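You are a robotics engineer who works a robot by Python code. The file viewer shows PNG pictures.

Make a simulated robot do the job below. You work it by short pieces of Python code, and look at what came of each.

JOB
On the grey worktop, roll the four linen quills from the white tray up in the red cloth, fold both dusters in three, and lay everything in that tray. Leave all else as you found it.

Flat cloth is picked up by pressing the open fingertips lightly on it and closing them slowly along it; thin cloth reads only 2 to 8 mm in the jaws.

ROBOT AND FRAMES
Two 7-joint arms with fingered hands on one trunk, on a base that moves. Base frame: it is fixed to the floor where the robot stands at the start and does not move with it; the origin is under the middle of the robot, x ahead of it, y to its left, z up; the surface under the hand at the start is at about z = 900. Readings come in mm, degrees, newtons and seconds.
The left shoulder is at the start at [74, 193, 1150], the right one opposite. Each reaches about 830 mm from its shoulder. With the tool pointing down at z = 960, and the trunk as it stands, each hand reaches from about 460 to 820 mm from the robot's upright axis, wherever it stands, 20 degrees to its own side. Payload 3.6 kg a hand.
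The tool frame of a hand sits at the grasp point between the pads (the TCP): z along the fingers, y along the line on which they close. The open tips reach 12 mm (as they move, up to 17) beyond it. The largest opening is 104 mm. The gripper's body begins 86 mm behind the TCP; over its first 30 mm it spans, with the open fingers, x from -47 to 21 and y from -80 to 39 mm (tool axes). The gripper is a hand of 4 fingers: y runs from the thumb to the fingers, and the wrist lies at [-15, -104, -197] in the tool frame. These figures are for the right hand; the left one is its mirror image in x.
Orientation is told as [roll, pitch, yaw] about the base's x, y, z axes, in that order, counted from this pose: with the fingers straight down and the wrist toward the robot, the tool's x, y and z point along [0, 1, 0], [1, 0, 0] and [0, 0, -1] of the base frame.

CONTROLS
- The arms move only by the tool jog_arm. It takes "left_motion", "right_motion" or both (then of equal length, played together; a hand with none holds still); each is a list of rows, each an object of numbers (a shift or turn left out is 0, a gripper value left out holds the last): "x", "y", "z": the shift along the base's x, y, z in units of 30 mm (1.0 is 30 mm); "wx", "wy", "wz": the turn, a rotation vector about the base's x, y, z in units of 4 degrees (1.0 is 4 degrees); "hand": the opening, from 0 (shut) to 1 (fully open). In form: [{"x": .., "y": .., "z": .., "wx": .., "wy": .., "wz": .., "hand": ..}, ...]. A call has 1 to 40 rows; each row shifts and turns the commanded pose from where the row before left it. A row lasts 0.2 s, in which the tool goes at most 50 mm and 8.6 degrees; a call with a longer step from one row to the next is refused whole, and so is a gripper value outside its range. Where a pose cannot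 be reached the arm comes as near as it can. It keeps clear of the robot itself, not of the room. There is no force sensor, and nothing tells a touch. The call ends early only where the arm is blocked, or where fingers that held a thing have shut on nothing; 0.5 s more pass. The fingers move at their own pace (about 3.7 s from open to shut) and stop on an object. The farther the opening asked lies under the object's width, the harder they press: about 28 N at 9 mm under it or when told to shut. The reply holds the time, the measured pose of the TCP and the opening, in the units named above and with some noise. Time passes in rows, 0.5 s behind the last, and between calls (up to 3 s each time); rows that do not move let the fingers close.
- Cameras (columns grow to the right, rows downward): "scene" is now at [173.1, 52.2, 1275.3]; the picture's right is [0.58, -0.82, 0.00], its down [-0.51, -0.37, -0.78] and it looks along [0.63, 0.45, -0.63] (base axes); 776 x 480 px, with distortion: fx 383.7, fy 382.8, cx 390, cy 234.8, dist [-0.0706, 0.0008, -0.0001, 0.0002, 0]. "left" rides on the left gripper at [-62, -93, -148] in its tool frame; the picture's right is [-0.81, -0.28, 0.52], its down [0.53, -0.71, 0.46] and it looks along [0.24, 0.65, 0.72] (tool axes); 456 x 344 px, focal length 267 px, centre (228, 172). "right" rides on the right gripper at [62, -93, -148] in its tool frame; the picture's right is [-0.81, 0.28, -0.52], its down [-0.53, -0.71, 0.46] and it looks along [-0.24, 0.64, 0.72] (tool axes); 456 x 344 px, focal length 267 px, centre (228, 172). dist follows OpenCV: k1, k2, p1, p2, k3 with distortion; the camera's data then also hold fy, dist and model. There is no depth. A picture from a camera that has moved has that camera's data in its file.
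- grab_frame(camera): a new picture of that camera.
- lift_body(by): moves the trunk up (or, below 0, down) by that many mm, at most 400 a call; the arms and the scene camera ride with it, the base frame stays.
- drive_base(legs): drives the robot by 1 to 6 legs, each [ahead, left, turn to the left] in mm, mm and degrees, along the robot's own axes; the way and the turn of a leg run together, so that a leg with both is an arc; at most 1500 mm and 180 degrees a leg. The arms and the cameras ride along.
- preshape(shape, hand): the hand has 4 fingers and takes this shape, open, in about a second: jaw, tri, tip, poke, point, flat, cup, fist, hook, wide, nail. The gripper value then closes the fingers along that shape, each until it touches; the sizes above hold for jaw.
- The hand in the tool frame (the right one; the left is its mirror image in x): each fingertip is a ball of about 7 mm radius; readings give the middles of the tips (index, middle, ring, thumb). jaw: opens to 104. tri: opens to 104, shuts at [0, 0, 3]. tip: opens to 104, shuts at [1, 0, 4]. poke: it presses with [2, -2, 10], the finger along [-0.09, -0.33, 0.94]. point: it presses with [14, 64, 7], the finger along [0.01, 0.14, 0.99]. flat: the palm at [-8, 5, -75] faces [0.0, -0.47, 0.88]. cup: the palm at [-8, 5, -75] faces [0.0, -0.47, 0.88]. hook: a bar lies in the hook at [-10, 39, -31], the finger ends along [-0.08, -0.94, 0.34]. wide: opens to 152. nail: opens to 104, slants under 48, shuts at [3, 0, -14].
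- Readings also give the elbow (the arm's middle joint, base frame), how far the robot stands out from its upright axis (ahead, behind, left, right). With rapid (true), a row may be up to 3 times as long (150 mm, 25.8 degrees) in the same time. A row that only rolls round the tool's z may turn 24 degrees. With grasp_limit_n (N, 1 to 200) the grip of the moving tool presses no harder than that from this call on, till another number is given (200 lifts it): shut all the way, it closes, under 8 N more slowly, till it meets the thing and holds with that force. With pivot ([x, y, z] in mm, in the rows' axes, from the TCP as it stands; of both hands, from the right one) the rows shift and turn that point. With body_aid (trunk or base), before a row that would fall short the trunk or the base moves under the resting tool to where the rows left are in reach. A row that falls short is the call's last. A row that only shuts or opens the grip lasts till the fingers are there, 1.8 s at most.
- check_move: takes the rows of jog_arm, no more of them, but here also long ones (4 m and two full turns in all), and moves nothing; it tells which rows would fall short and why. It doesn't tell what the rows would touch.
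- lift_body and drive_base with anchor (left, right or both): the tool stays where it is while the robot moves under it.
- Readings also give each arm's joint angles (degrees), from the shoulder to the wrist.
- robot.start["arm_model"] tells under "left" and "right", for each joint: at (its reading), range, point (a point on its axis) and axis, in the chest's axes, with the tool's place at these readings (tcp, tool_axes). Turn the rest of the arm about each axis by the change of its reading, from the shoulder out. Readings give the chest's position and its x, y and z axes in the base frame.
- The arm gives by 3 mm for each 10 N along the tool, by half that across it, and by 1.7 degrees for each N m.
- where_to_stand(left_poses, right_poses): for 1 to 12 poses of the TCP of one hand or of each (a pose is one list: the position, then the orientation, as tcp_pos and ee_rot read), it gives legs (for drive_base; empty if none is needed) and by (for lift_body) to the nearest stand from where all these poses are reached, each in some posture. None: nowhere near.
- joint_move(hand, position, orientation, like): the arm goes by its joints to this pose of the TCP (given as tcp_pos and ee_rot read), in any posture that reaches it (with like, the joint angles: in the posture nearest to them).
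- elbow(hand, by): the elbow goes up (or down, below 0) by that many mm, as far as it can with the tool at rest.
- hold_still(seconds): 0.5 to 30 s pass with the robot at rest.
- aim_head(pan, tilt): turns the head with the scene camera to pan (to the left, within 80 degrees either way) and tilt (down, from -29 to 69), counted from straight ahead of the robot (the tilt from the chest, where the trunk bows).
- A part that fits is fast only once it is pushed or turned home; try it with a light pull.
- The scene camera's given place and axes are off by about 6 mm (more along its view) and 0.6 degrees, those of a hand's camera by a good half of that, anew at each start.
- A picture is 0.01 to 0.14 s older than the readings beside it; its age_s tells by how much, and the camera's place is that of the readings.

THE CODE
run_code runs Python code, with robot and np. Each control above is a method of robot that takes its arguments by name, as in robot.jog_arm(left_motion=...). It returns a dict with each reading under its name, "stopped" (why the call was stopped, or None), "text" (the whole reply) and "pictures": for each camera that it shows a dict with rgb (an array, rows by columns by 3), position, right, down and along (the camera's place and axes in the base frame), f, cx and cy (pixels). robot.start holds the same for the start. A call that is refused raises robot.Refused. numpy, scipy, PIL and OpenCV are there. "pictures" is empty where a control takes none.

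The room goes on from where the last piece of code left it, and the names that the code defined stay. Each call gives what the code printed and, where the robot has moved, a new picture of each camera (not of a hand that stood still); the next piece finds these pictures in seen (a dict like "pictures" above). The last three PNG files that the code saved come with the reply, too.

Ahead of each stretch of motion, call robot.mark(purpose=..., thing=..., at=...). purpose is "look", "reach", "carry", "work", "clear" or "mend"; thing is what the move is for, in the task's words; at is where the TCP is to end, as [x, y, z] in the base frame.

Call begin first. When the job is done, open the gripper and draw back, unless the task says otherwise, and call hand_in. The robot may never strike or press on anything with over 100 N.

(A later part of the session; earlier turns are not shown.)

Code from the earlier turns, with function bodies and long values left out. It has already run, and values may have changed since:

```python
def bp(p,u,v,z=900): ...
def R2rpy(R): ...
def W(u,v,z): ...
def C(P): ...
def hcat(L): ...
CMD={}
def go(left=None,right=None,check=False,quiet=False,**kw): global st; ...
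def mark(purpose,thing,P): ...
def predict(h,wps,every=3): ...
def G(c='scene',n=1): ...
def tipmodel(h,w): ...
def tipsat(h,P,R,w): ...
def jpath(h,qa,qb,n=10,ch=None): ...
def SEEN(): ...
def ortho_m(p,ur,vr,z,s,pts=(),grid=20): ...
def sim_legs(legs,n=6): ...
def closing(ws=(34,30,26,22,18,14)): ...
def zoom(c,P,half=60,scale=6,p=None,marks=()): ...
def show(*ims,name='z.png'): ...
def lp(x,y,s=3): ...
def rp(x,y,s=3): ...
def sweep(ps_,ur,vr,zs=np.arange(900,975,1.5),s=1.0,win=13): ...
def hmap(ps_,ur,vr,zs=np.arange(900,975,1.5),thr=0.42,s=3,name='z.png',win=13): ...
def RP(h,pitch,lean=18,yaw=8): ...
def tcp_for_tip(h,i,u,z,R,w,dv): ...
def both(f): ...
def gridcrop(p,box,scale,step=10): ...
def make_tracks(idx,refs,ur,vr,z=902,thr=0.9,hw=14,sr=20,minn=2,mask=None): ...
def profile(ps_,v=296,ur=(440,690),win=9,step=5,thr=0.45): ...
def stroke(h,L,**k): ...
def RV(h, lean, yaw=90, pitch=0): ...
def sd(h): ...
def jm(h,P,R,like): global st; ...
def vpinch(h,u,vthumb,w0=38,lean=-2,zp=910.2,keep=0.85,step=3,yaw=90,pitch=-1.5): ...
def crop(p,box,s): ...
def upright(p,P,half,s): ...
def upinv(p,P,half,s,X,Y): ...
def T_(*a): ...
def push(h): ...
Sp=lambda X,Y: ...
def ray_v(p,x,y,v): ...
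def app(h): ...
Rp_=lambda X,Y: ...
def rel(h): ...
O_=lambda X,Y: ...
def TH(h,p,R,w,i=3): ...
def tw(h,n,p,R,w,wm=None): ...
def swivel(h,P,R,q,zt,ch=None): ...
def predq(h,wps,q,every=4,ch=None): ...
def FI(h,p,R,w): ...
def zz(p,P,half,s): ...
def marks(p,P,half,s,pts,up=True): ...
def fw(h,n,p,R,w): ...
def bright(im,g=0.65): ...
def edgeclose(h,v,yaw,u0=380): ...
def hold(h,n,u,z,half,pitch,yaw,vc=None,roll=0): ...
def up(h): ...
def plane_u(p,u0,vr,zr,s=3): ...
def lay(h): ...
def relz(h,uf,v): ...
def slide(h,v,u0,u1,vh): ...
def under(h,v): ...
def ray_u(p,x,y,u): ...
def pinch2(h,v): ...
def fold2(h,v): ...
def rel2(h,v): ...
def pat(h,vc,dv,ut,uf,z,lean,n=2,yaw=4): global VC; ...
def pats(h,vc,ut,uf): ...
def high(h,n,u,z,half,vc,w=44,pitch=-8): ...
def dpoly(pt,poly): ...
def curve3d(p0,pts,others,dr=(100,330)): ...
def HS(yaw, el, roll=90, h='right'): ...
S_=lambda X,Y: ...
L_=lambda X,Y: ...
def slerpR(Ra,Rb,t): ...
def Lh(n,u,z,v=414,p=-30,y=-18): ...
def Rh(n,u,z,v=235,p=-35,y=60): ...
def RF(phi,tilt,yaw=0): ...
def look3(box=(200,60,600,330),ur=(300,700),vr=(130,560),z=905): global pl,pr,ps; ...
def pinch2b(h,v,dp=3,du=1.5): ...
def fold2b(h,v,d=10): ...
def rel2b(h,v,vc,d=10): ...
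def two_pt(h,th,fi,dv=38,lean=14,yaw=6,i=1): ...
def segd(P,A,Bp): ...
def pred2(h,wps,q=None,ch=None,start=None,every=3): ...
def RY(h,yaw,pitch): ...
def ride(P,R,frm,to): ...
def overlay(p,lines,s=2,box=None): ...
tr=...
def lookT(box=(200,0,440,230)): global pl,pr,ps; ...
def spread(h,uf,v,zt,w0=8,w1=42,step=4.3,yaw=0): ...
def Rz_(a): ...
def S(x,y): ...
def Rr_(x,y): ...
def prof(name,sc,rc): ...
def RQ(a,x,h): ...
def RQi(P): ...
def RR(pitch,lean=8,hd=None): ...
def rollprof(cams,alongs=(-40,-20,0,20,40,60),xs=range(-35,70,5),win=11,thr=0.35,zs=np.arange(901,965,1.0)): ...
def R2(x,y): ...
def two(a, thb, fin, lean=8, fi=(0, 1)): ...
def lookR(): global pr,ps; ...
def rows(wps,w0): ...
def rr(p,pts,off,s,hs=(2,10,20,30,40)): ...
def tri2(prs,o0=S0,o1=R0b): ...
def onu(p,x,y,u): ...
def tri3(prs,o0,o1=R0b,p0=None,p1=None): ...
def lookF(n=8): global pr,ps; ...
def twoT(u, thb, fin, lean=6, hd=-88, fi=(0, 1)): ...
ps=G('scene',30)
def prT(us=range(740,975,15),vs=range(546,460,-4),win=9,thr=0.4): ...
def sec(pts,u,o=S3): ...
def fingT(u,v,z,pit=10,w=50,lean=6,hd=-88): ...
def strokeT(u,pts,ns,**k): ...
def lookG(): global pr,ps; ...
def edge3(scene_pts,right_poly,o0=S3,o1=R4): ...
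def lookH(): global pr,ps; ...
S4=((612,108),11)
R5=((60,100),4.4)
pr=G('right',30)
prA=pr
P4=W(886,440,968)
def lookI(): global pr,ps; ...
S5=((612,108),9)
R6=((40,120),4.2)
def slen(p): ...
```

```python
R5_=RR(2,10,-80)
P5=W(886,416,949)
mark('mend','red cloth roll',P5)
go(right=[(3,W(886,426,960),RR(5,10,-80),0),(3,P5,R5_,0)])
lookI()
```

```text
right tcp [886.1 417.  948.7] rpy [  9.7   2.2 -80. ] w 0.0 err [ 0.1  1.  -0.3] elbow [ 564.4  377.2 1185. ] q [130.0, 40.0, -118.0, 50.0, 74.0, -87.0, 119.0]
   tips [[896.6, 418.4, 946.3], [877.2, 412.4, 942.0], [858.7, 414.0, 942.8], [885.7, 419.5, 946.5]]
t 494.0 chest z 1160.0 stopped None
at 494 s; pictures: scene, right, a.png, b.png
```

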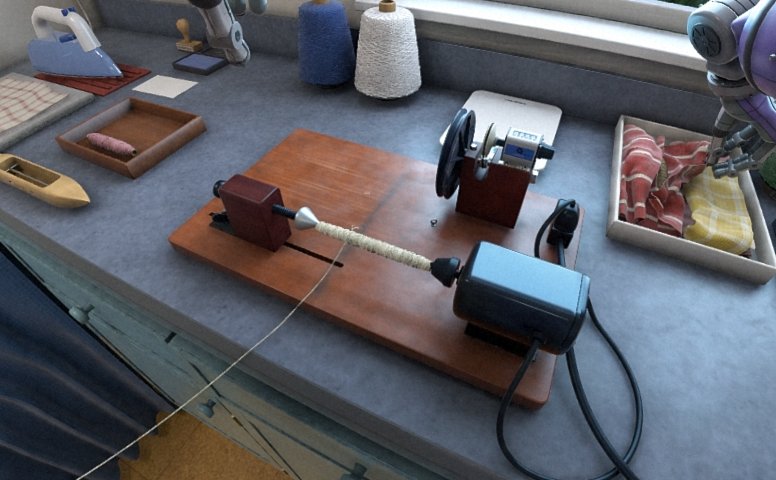

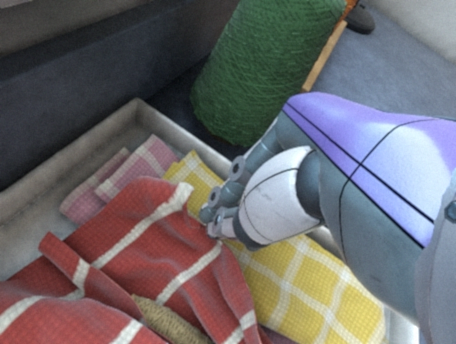

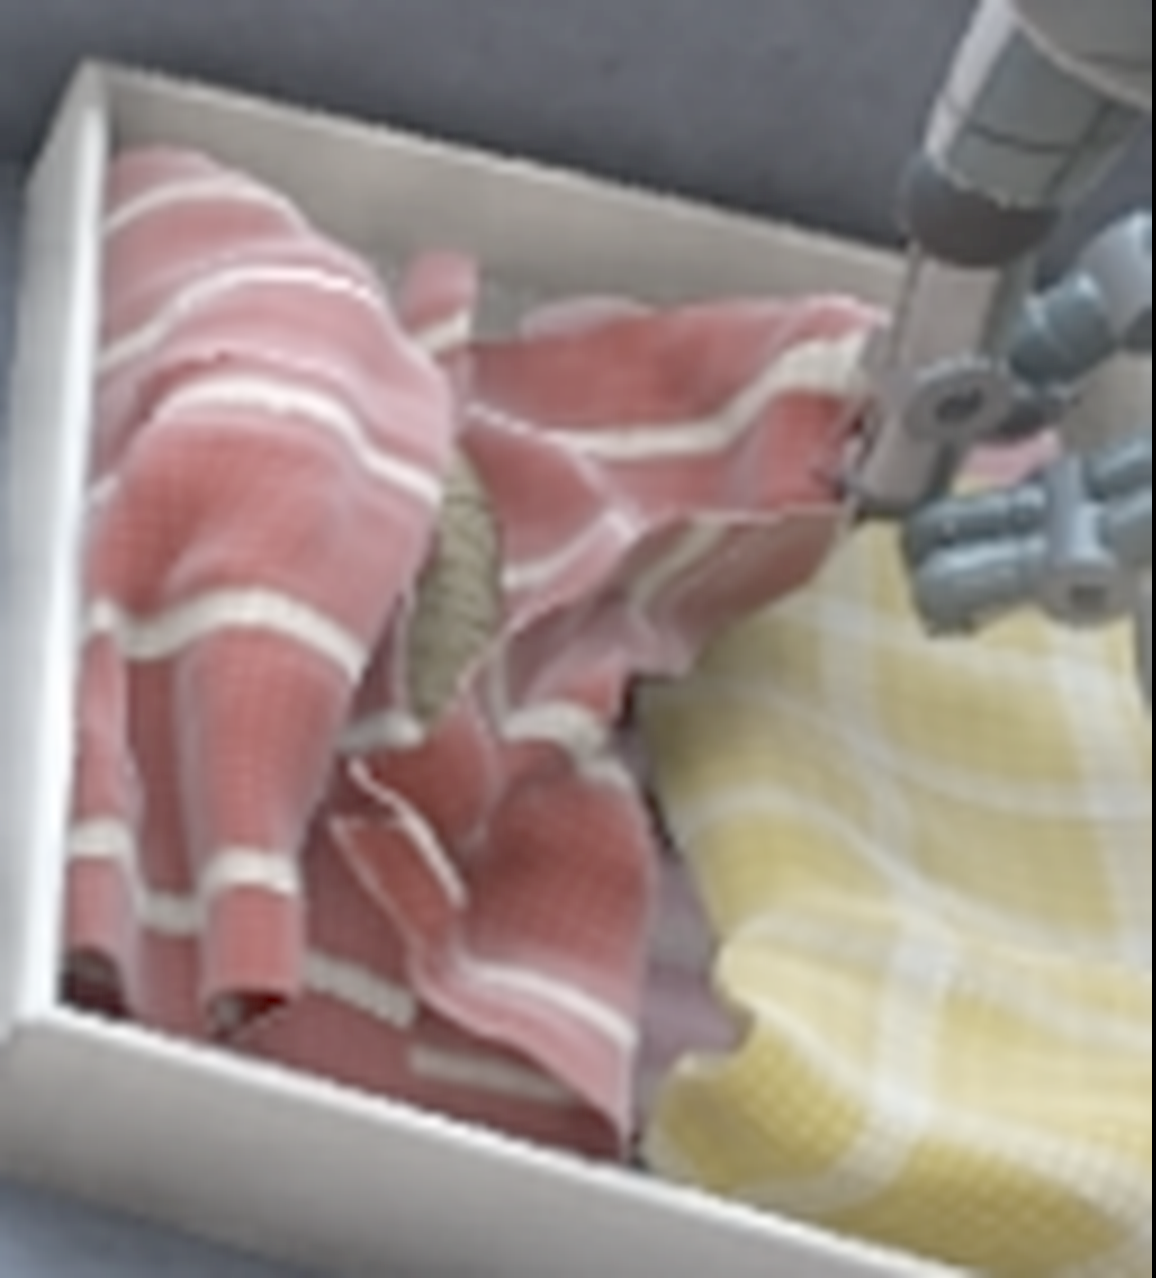

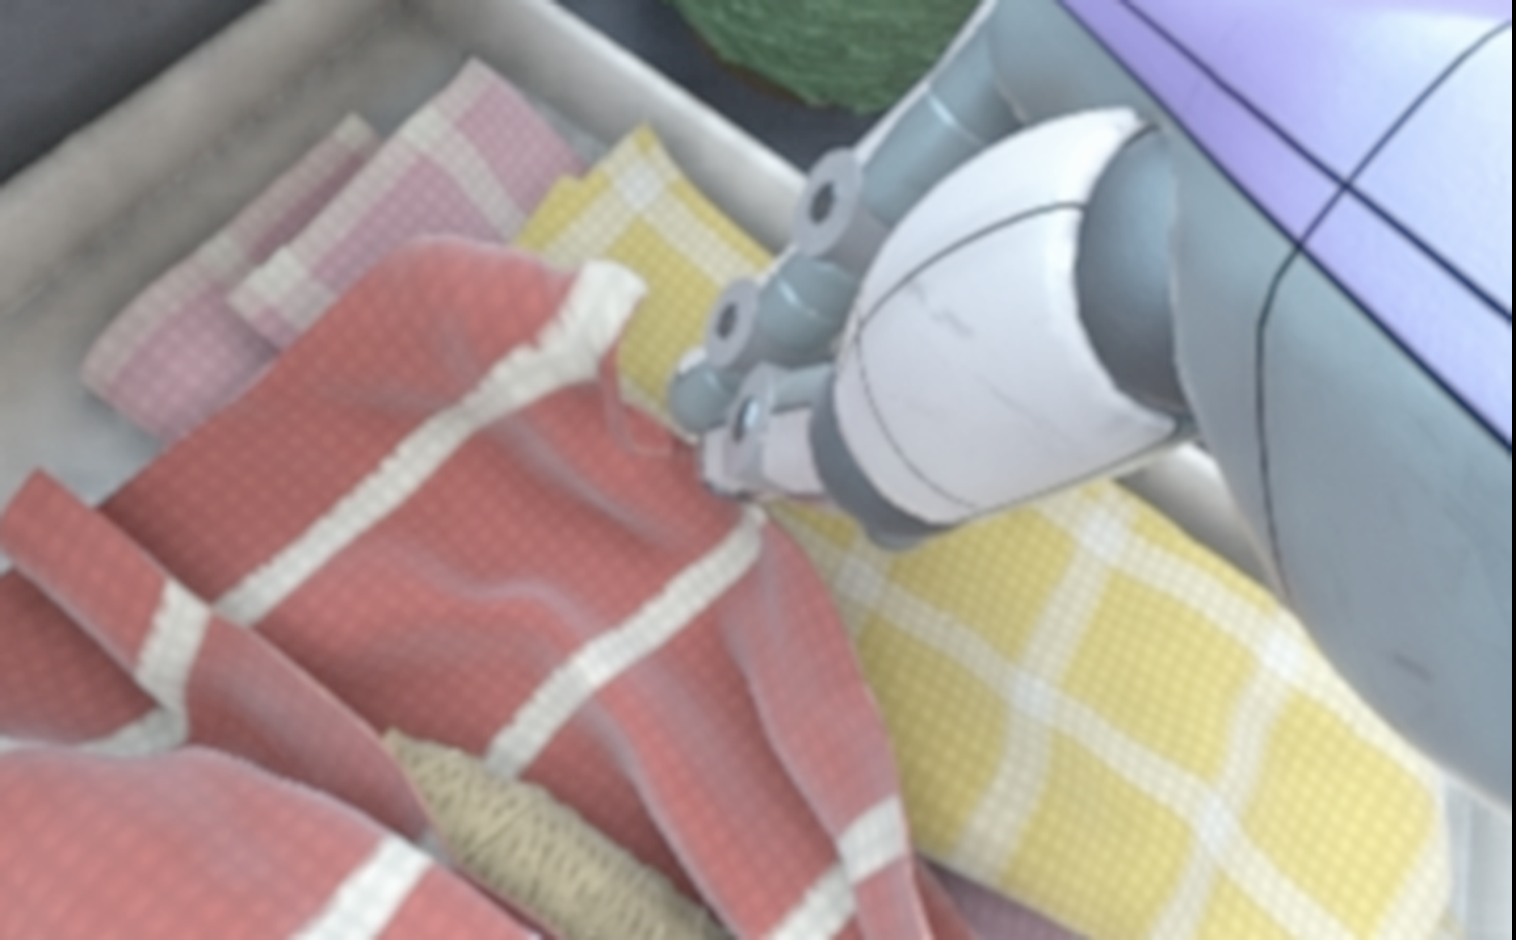

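```python
Rh_=RR(0,8,-86)
Ph=W(858,500,985)
mark('mend','red cloth roll',Ph)
wp=[(3,W(886,414,951),R5_,16),(4,W(882,420,978),RR(1,9,-82),26),(6,Ph,Rh_,32)]
go(right=rows(wp,12))
def lookJ():
    global ps,pr
    ps=G('scene',20);pr=G('right',10)
    show(bright(np.array(crop(ps,(612,108,740,250),9)),0.6),name='a.png')
    show(bright(np.array(crop(pr,(40,120,400,344),4.2)),0.7),name='b.png')
lookJ()
```

```text
right tcp [857.6 500.7 985.5] rpy [  8.2  -0.2 -85.8] w 31.4 err [-0.4  0.7  0.5] elbow [ 566.7  442.  1200. ] q [132.0, 28.0, -116.0, 45.0, 78.0, -99.0, 127.0]
   tips [[865.6, 477.5, 982.3], [849.1, 477.0, 980.2], [831.9, 475.2, 981.5], [857.1, 525.3, 982.3]]
t 497.8 chest z 1161.3 stopped None
at 498 s; pictures: scene, right, a.png, b.png
```

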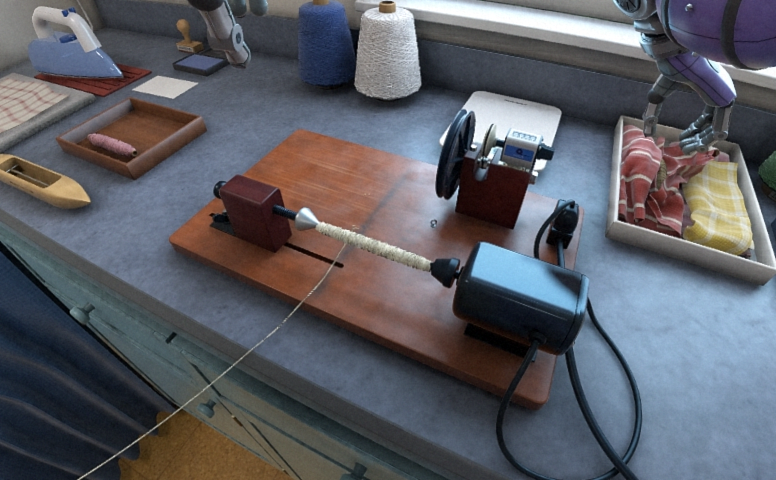

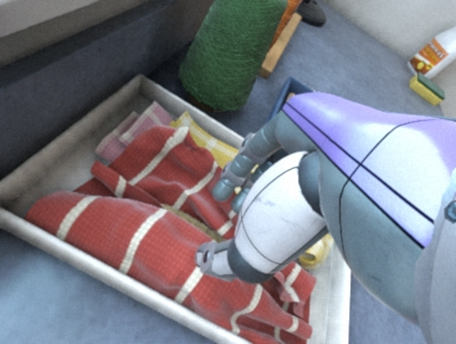

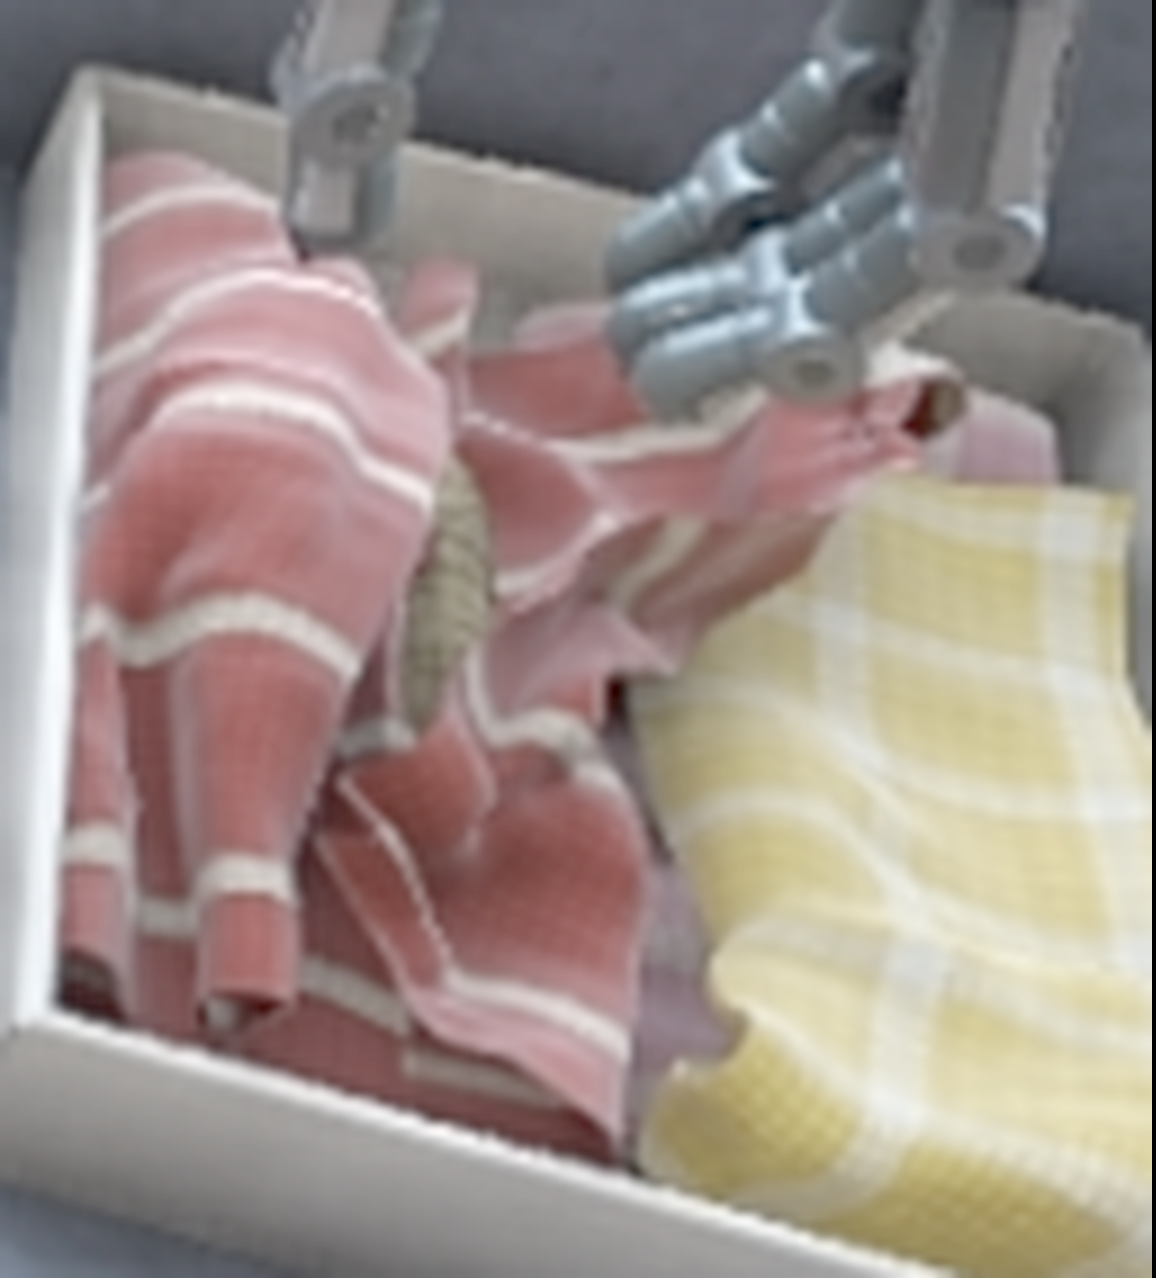

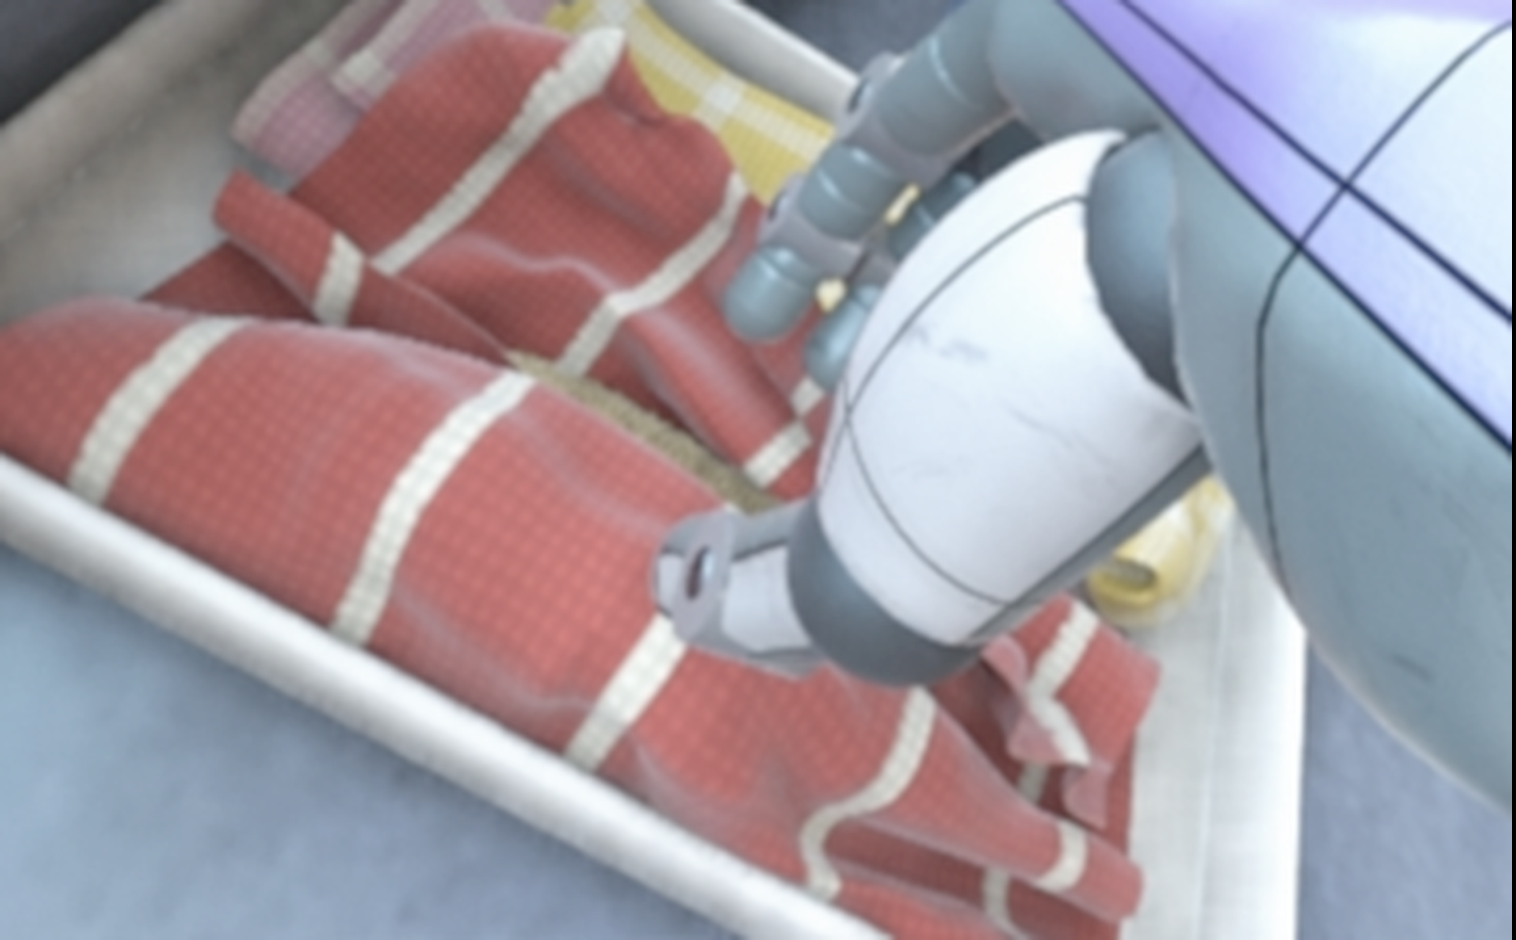

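```python
KK=dict(lean=7,hd=-89)
uP=850
wp=[(5,)+twoT(uP,(519,958),(480,954),**KK),(4,)+twoT(uP,(518,945.5),(480.5,938),**KK)]
for n,P,R,w in wp: print(C(P),(R2rpy(R)-np.array([0,0,11])).round(1),round(w,1),C(P+tipmodel('right',w)@R.T).tolist())
mark('mend','red cloth roll',wp[-1][1])
go(right=rows(wp,32))
lookJ()
```

```text
[850.  498.9 959.7] [  7.    2.8 -89. ] 25.0 [[856.7, 480.2, 955.1], [840.0, 479.8, 952.9], [823.8, 478.1, 955.6], [850.2, 519.0, 958.0]]
[850.  498.3 945.4] [  7.    8.3 -89. ] 24.0 [[856.7, 480.6, 939.1], [840.0, 480.4, 936.9], [823.8, 478.5, 939.4], [850.2, 518.0, 945.5]]
right tcp [850.2 499.3 945.2] rpy [  7.2   8.3 -88.9] w 24.4 err [ 0.2  1.  -0.2] elbow [ 568.7  415.1 1183. ] q [128.0, 34.0, -112.0, 49.0, 80.0, -96.0, 131.0]
   tips [[856.5, 479.9, 938.9], [840.0, 480.5, 936.9], [822.0, 480.2, 939.1], [850.5, 521.0, 945.5]]
t 500.0 chest z 1161.2 stopped None
at 500 s; pictures: scene, right, a.png, b.png
```

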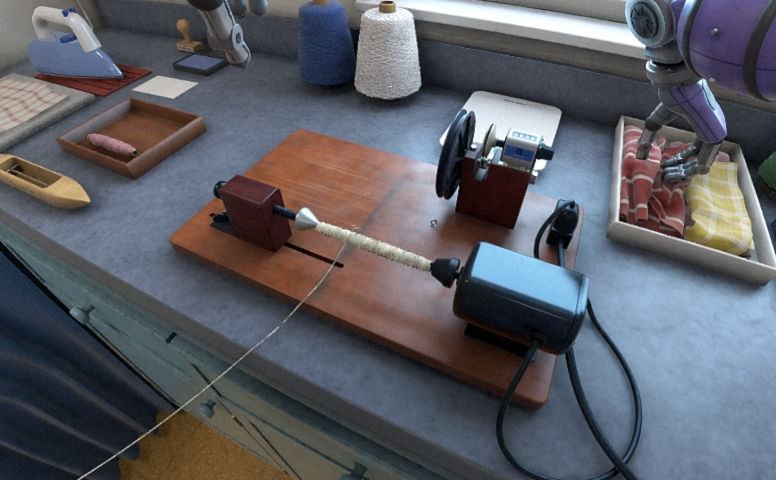

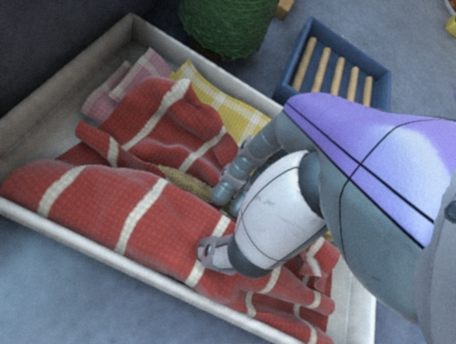

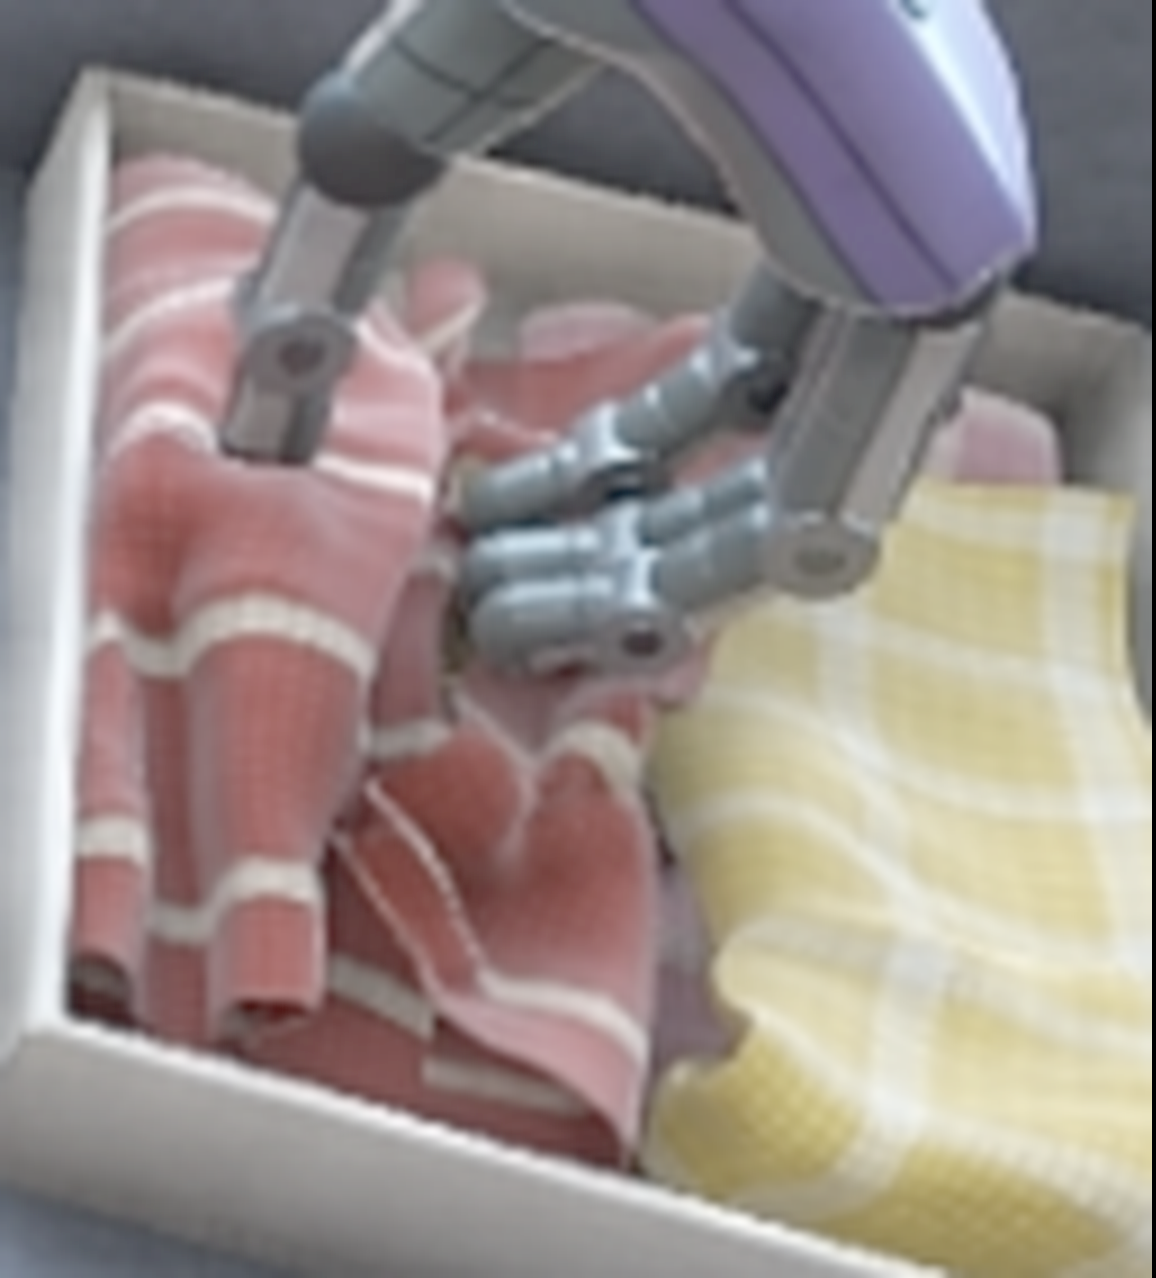

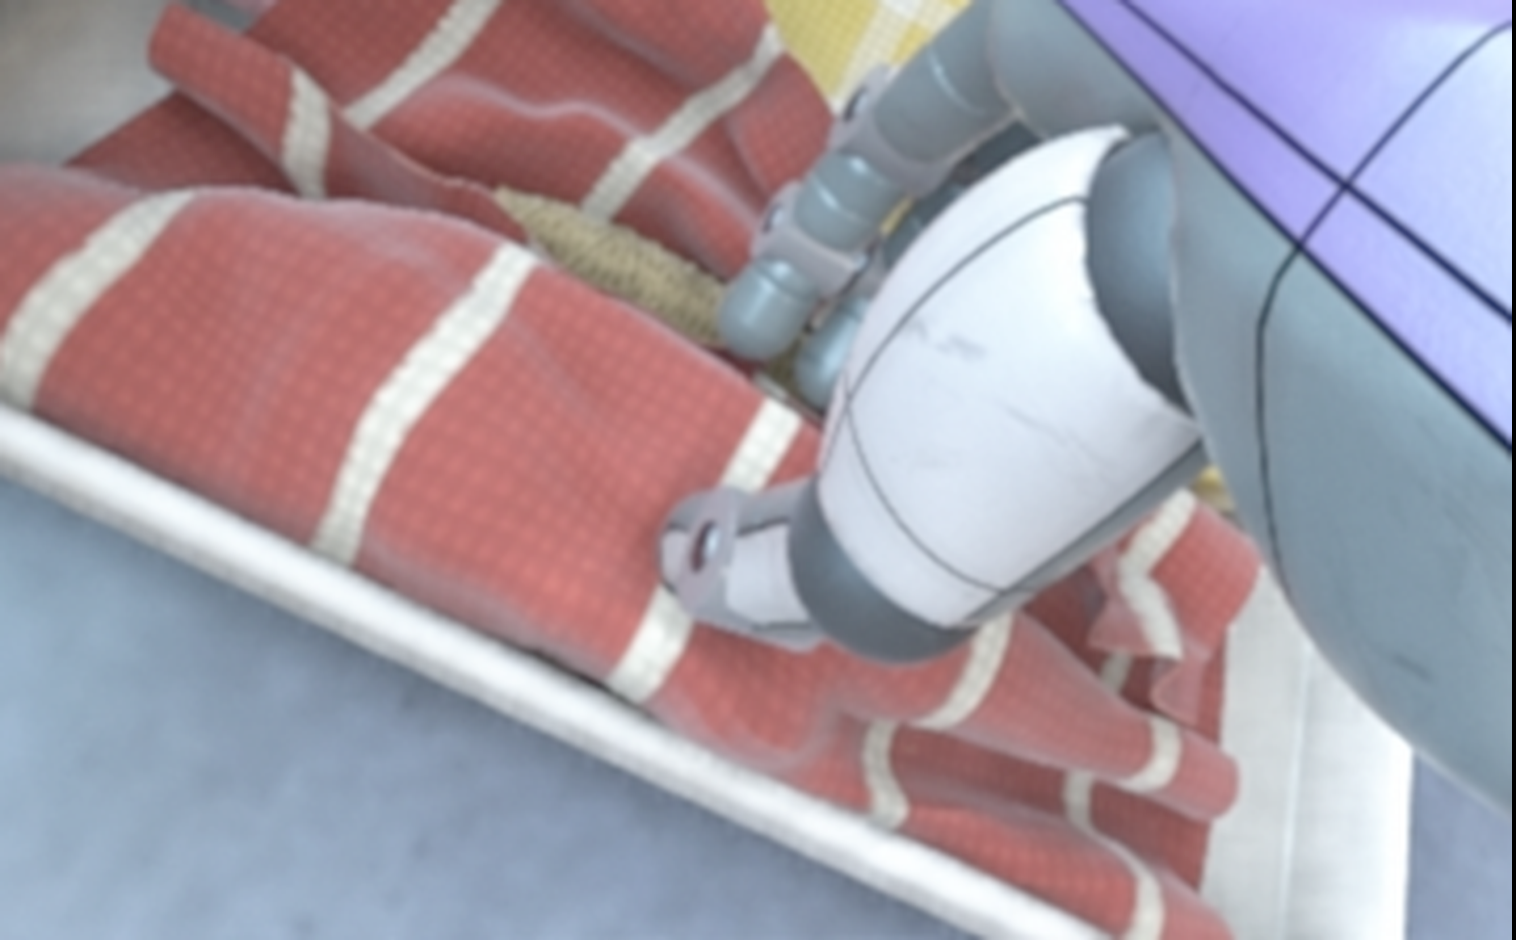

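```python
wp=[(3,)+twoT(uP,(513,946.5),(480,937.5),**KK),(4,)+twoT(uP,(511,937.5),(480.5,935.5),**KK)]
for n,P,R,w in wp: print(C(P),(R2rpy(R)-np.array([0,0,11])).round(1),round(w,1),C(P+tipmodel('right',w)@R.T).tolist())
go(right=rows(wp,24))
lookJ()
```

```text
[850.  495.3 945.6] [  7.   12.1 -89. ] 19.9 [[856.7, 480.0, 938.6], [839.9, 480.0, 936.4], [823.7, 478.0, 938.7], [850.2, 513.0, 946.5]]
[850.  495.3 940.2] [  7.    0.4 -89. ] 16.1 [[856.7, 480.7, 936.6], [839.9, 480.3, 934.4], [823.7, 478.8, 936.9], [850.2, 511.0, 937.5]]
right tcp [849.7 495.9 940.6] rpy [  6.9   0.5 -88.9] w 15.8 err [-0.3  0.6  0.4] elbow [ 570.5  440.2 1175. ] q [127.0, 29.0, -114.0, 45.0, 77.0, -98.0, 130.0]
   tips [[855.7, 480.8, 936.9], [839.9, 481.7, 935.5], [822.3, 479.3, 937.2], [850.3, 513.0, 937.0]]
t 502.2 chest z 1161.3 stopped None
at 502 s; pictures: scene, right, a.png, b.png
```

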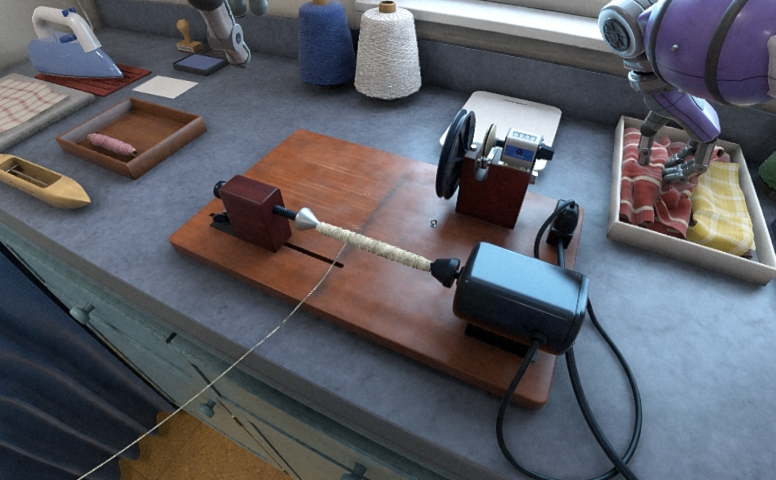

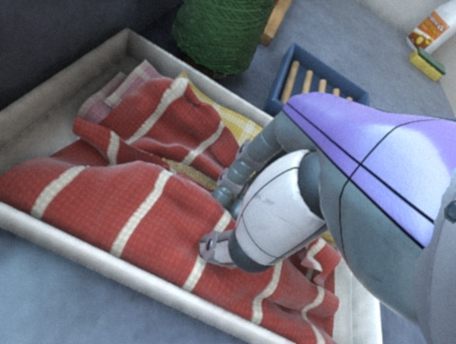

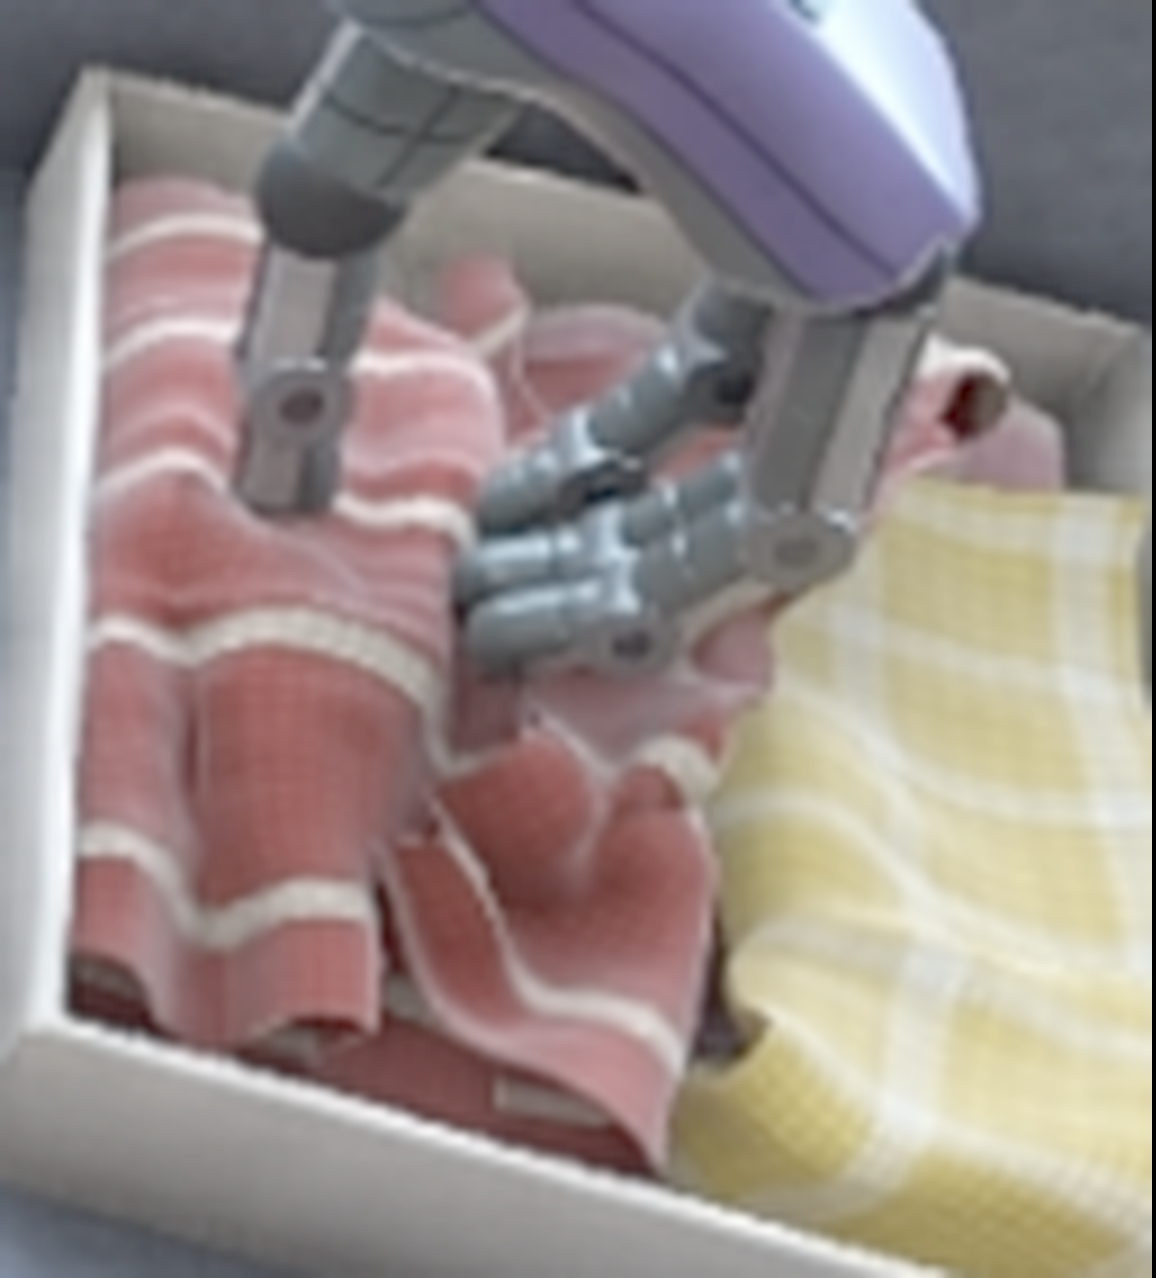

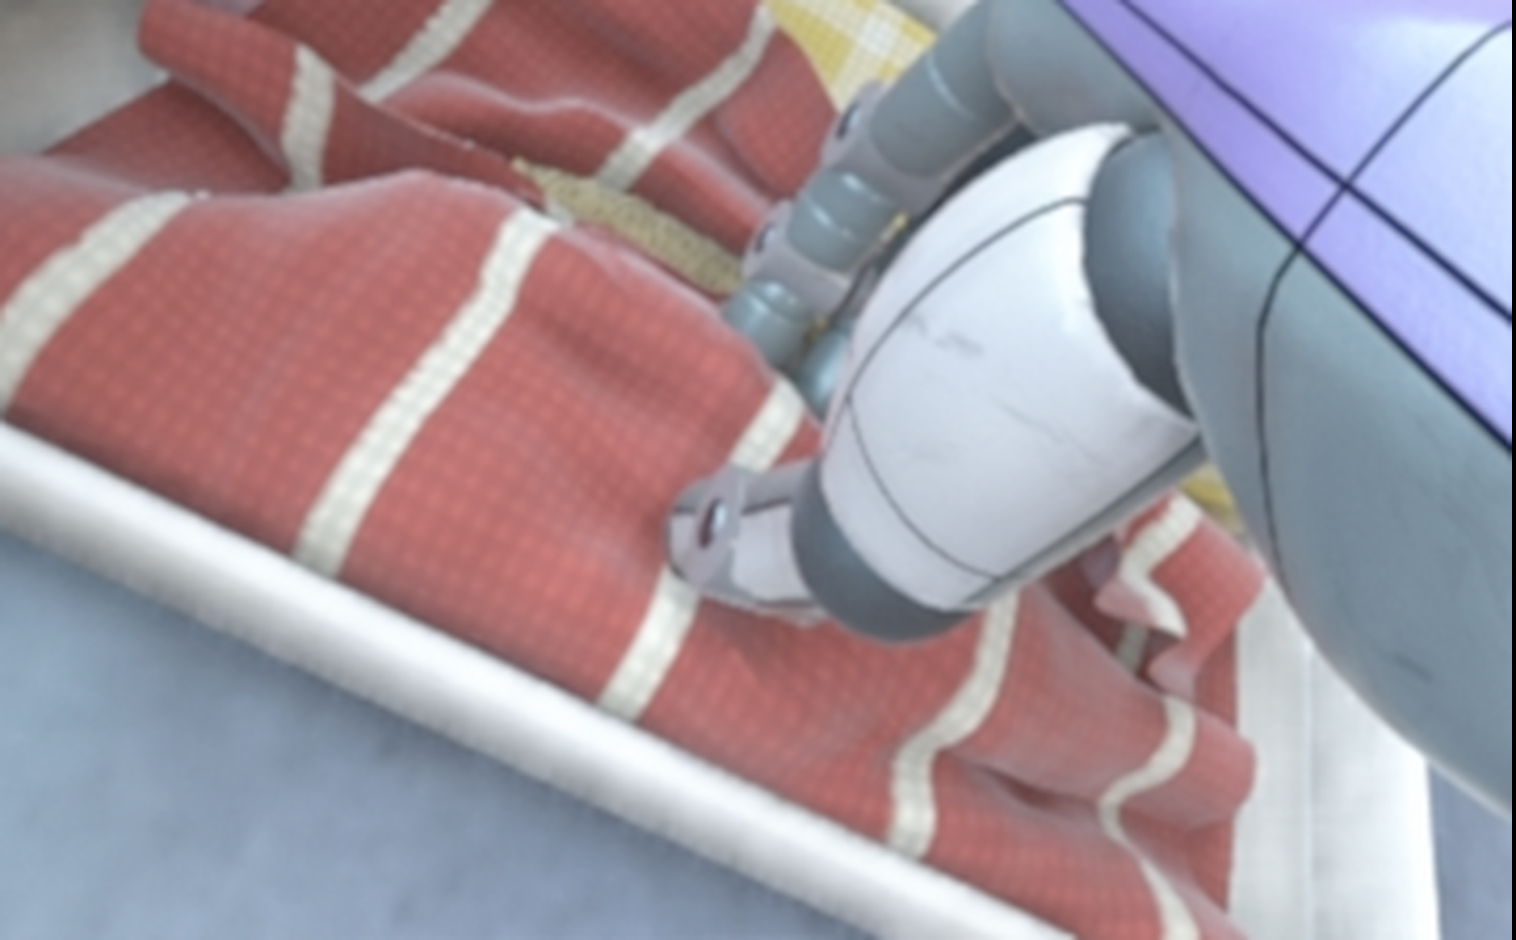

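```python
def rb(pts,zs,o=R6):
    for z in zs: print(z,[C(bp(pr,x/o[1]+o[0][0]-.5,y/o[1]+o[0][1]-.5,z))[:2].tolist() for x,y in pts])
print(C(pr['position']))
rb([(515,160),(620,190),(690,225),(740,255),(580,220),(720,297),(450,150),(310,48)],(918,926,934))
tri3([((465,520),(790,392)),((485,385),(535,218)),((515,325),(315,55)),((310,625),(985,640)),((185,655),(925,750))],S5,R6)
print('850 in',sec([(105,490),(175,460),(230,490),(345,505),(430,510),(468,530)],851,S5))
print('803',sec([(85,640),(120,630),(185,655),(310,625),(420,685),(440,770),(490,760)],803,S5))
print('897',sec([(105,365),(190,328),(360,362),(450,360),(490,390)],899,S5))
show(overlay(ps,tr,6,(590,90,776,300)),name='a.png')
```

```text
[ 889.8  588.6 1092.5]
918 [[909.3, 459.5], [889.6, 453.4], [874.4, 452.4], [862.8, 452.7], [893.2, 464.3], [863.0, 464.0], [920.0, 464.8], [950.9, 460.2]]
926 [[908.4, 465.4], [889.6, 459.6], [875.1, 458.7], [864.0, 459.0], [893.1, 469.9], [864.2, 469.7], [918.6, 470.5], [948.1, 466.2]]
934 [[907.5, 471.4], [889.6, 465.8], [875.8, 464.8], [865.3, 465.1], [893.0, 475.7], [865.4, 475.4], [917.2, 476.1], [945.3, 472.0]]
(465, 520) [849.4 489.1 940.7] 1.4
(485, 385) [899.2 482.8 938.9] 0.7
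(515, 325) [945.6 469.7 928.6] 1.5
(310, 625) [806.3 512.9 941. ] 0.2
(185, 655) [806.4 527.6 929.7] 0.9
850 in [[540, 929], [533, 937], [523, 935], [506, 937], [494, 940], [487, 939]]
803 [[542, 930], [538, 933], [528, 932], [514, 943], [495, 938], [486, 924], [480, 928]]
897 [[540, 925], [530, 936], [502, 938], [490, 942], [481, 938]]
at 502 s; pictures: a.png
```

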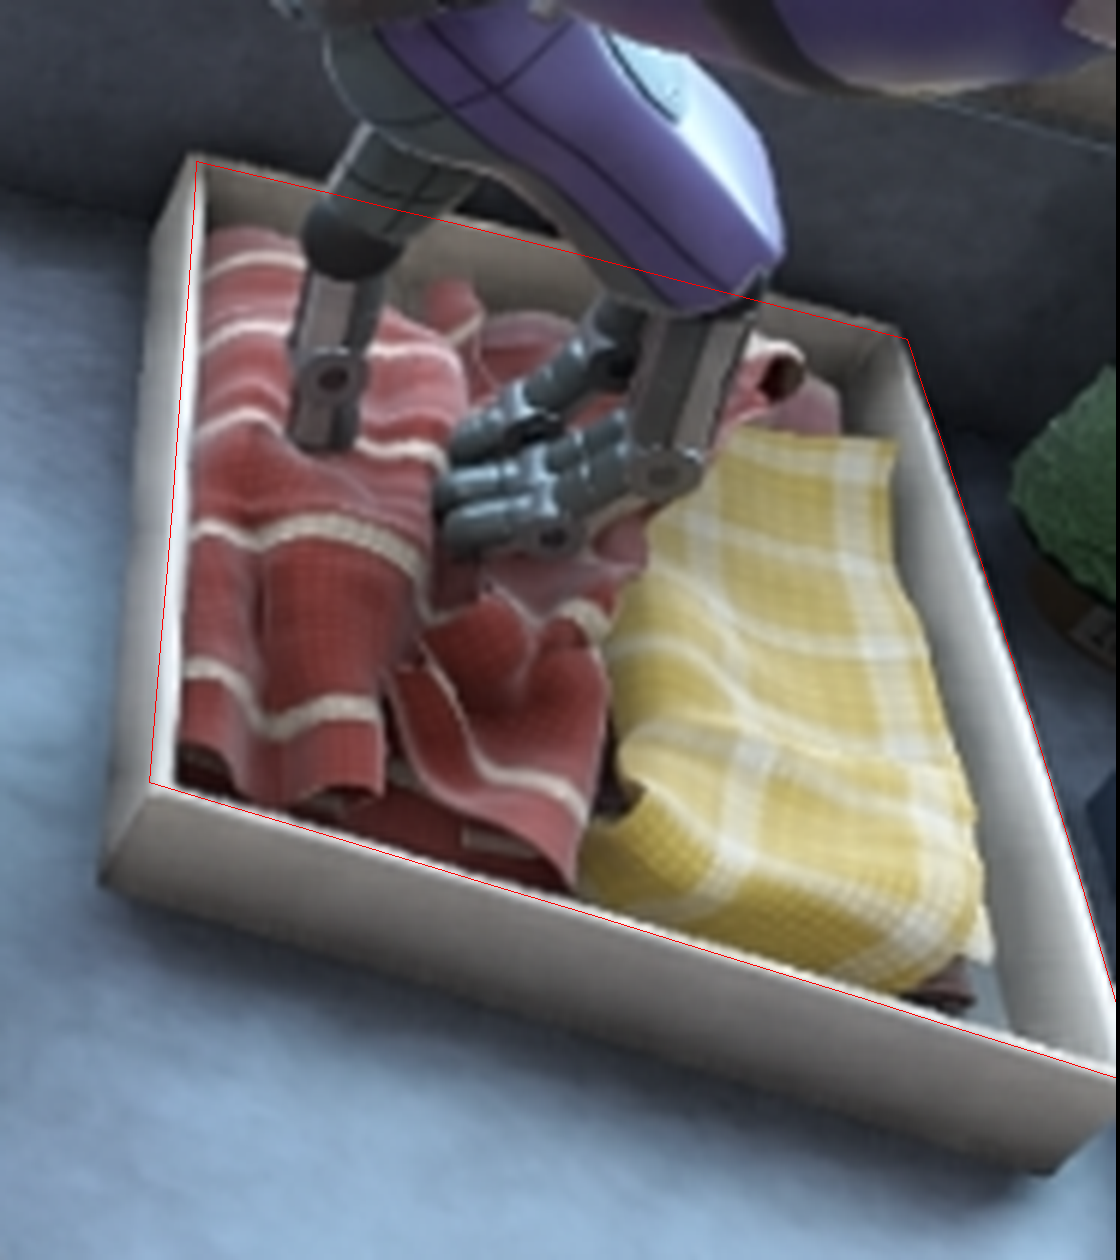

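```python
P1,R1,_=twoT(uP,(511.5,938),(497,936.5),**KK)
print(C(P1),(R2rpy(R1)-np.array([0,0,11])).round(1))
P0,R0c=CMD['right']
wp=[(2,P0+(P1-P0)*.4,R1,10),(3,P1,R1,0),(2,P1,R1,0)]
go(right=wp,grasp_limit_n=12)
lookJ()
```

```text
[850.  503.7 940.9] [  7.   1. -89.]
right tcp [850.4 504.1 940.7] rpy [  7.    0.9 -88.9] w 4.6 err [ 0.4  0.4 -0.2] elbow [ 569.7  446.5 1174. ] q [126.0, 28.0, -114.0, 44.0, 77.0, -98.0, 130.0]
   tips [[856.5, 496.3, 938.6], [839.3, 497.5, 936.3], [823.1, 497.4, 937.3], [850.4, 504.8, 940.2]]
t 504.3 chest z 1161.3 stopped None
at 504 s; pictures: scene, right, a.png, b.png
```

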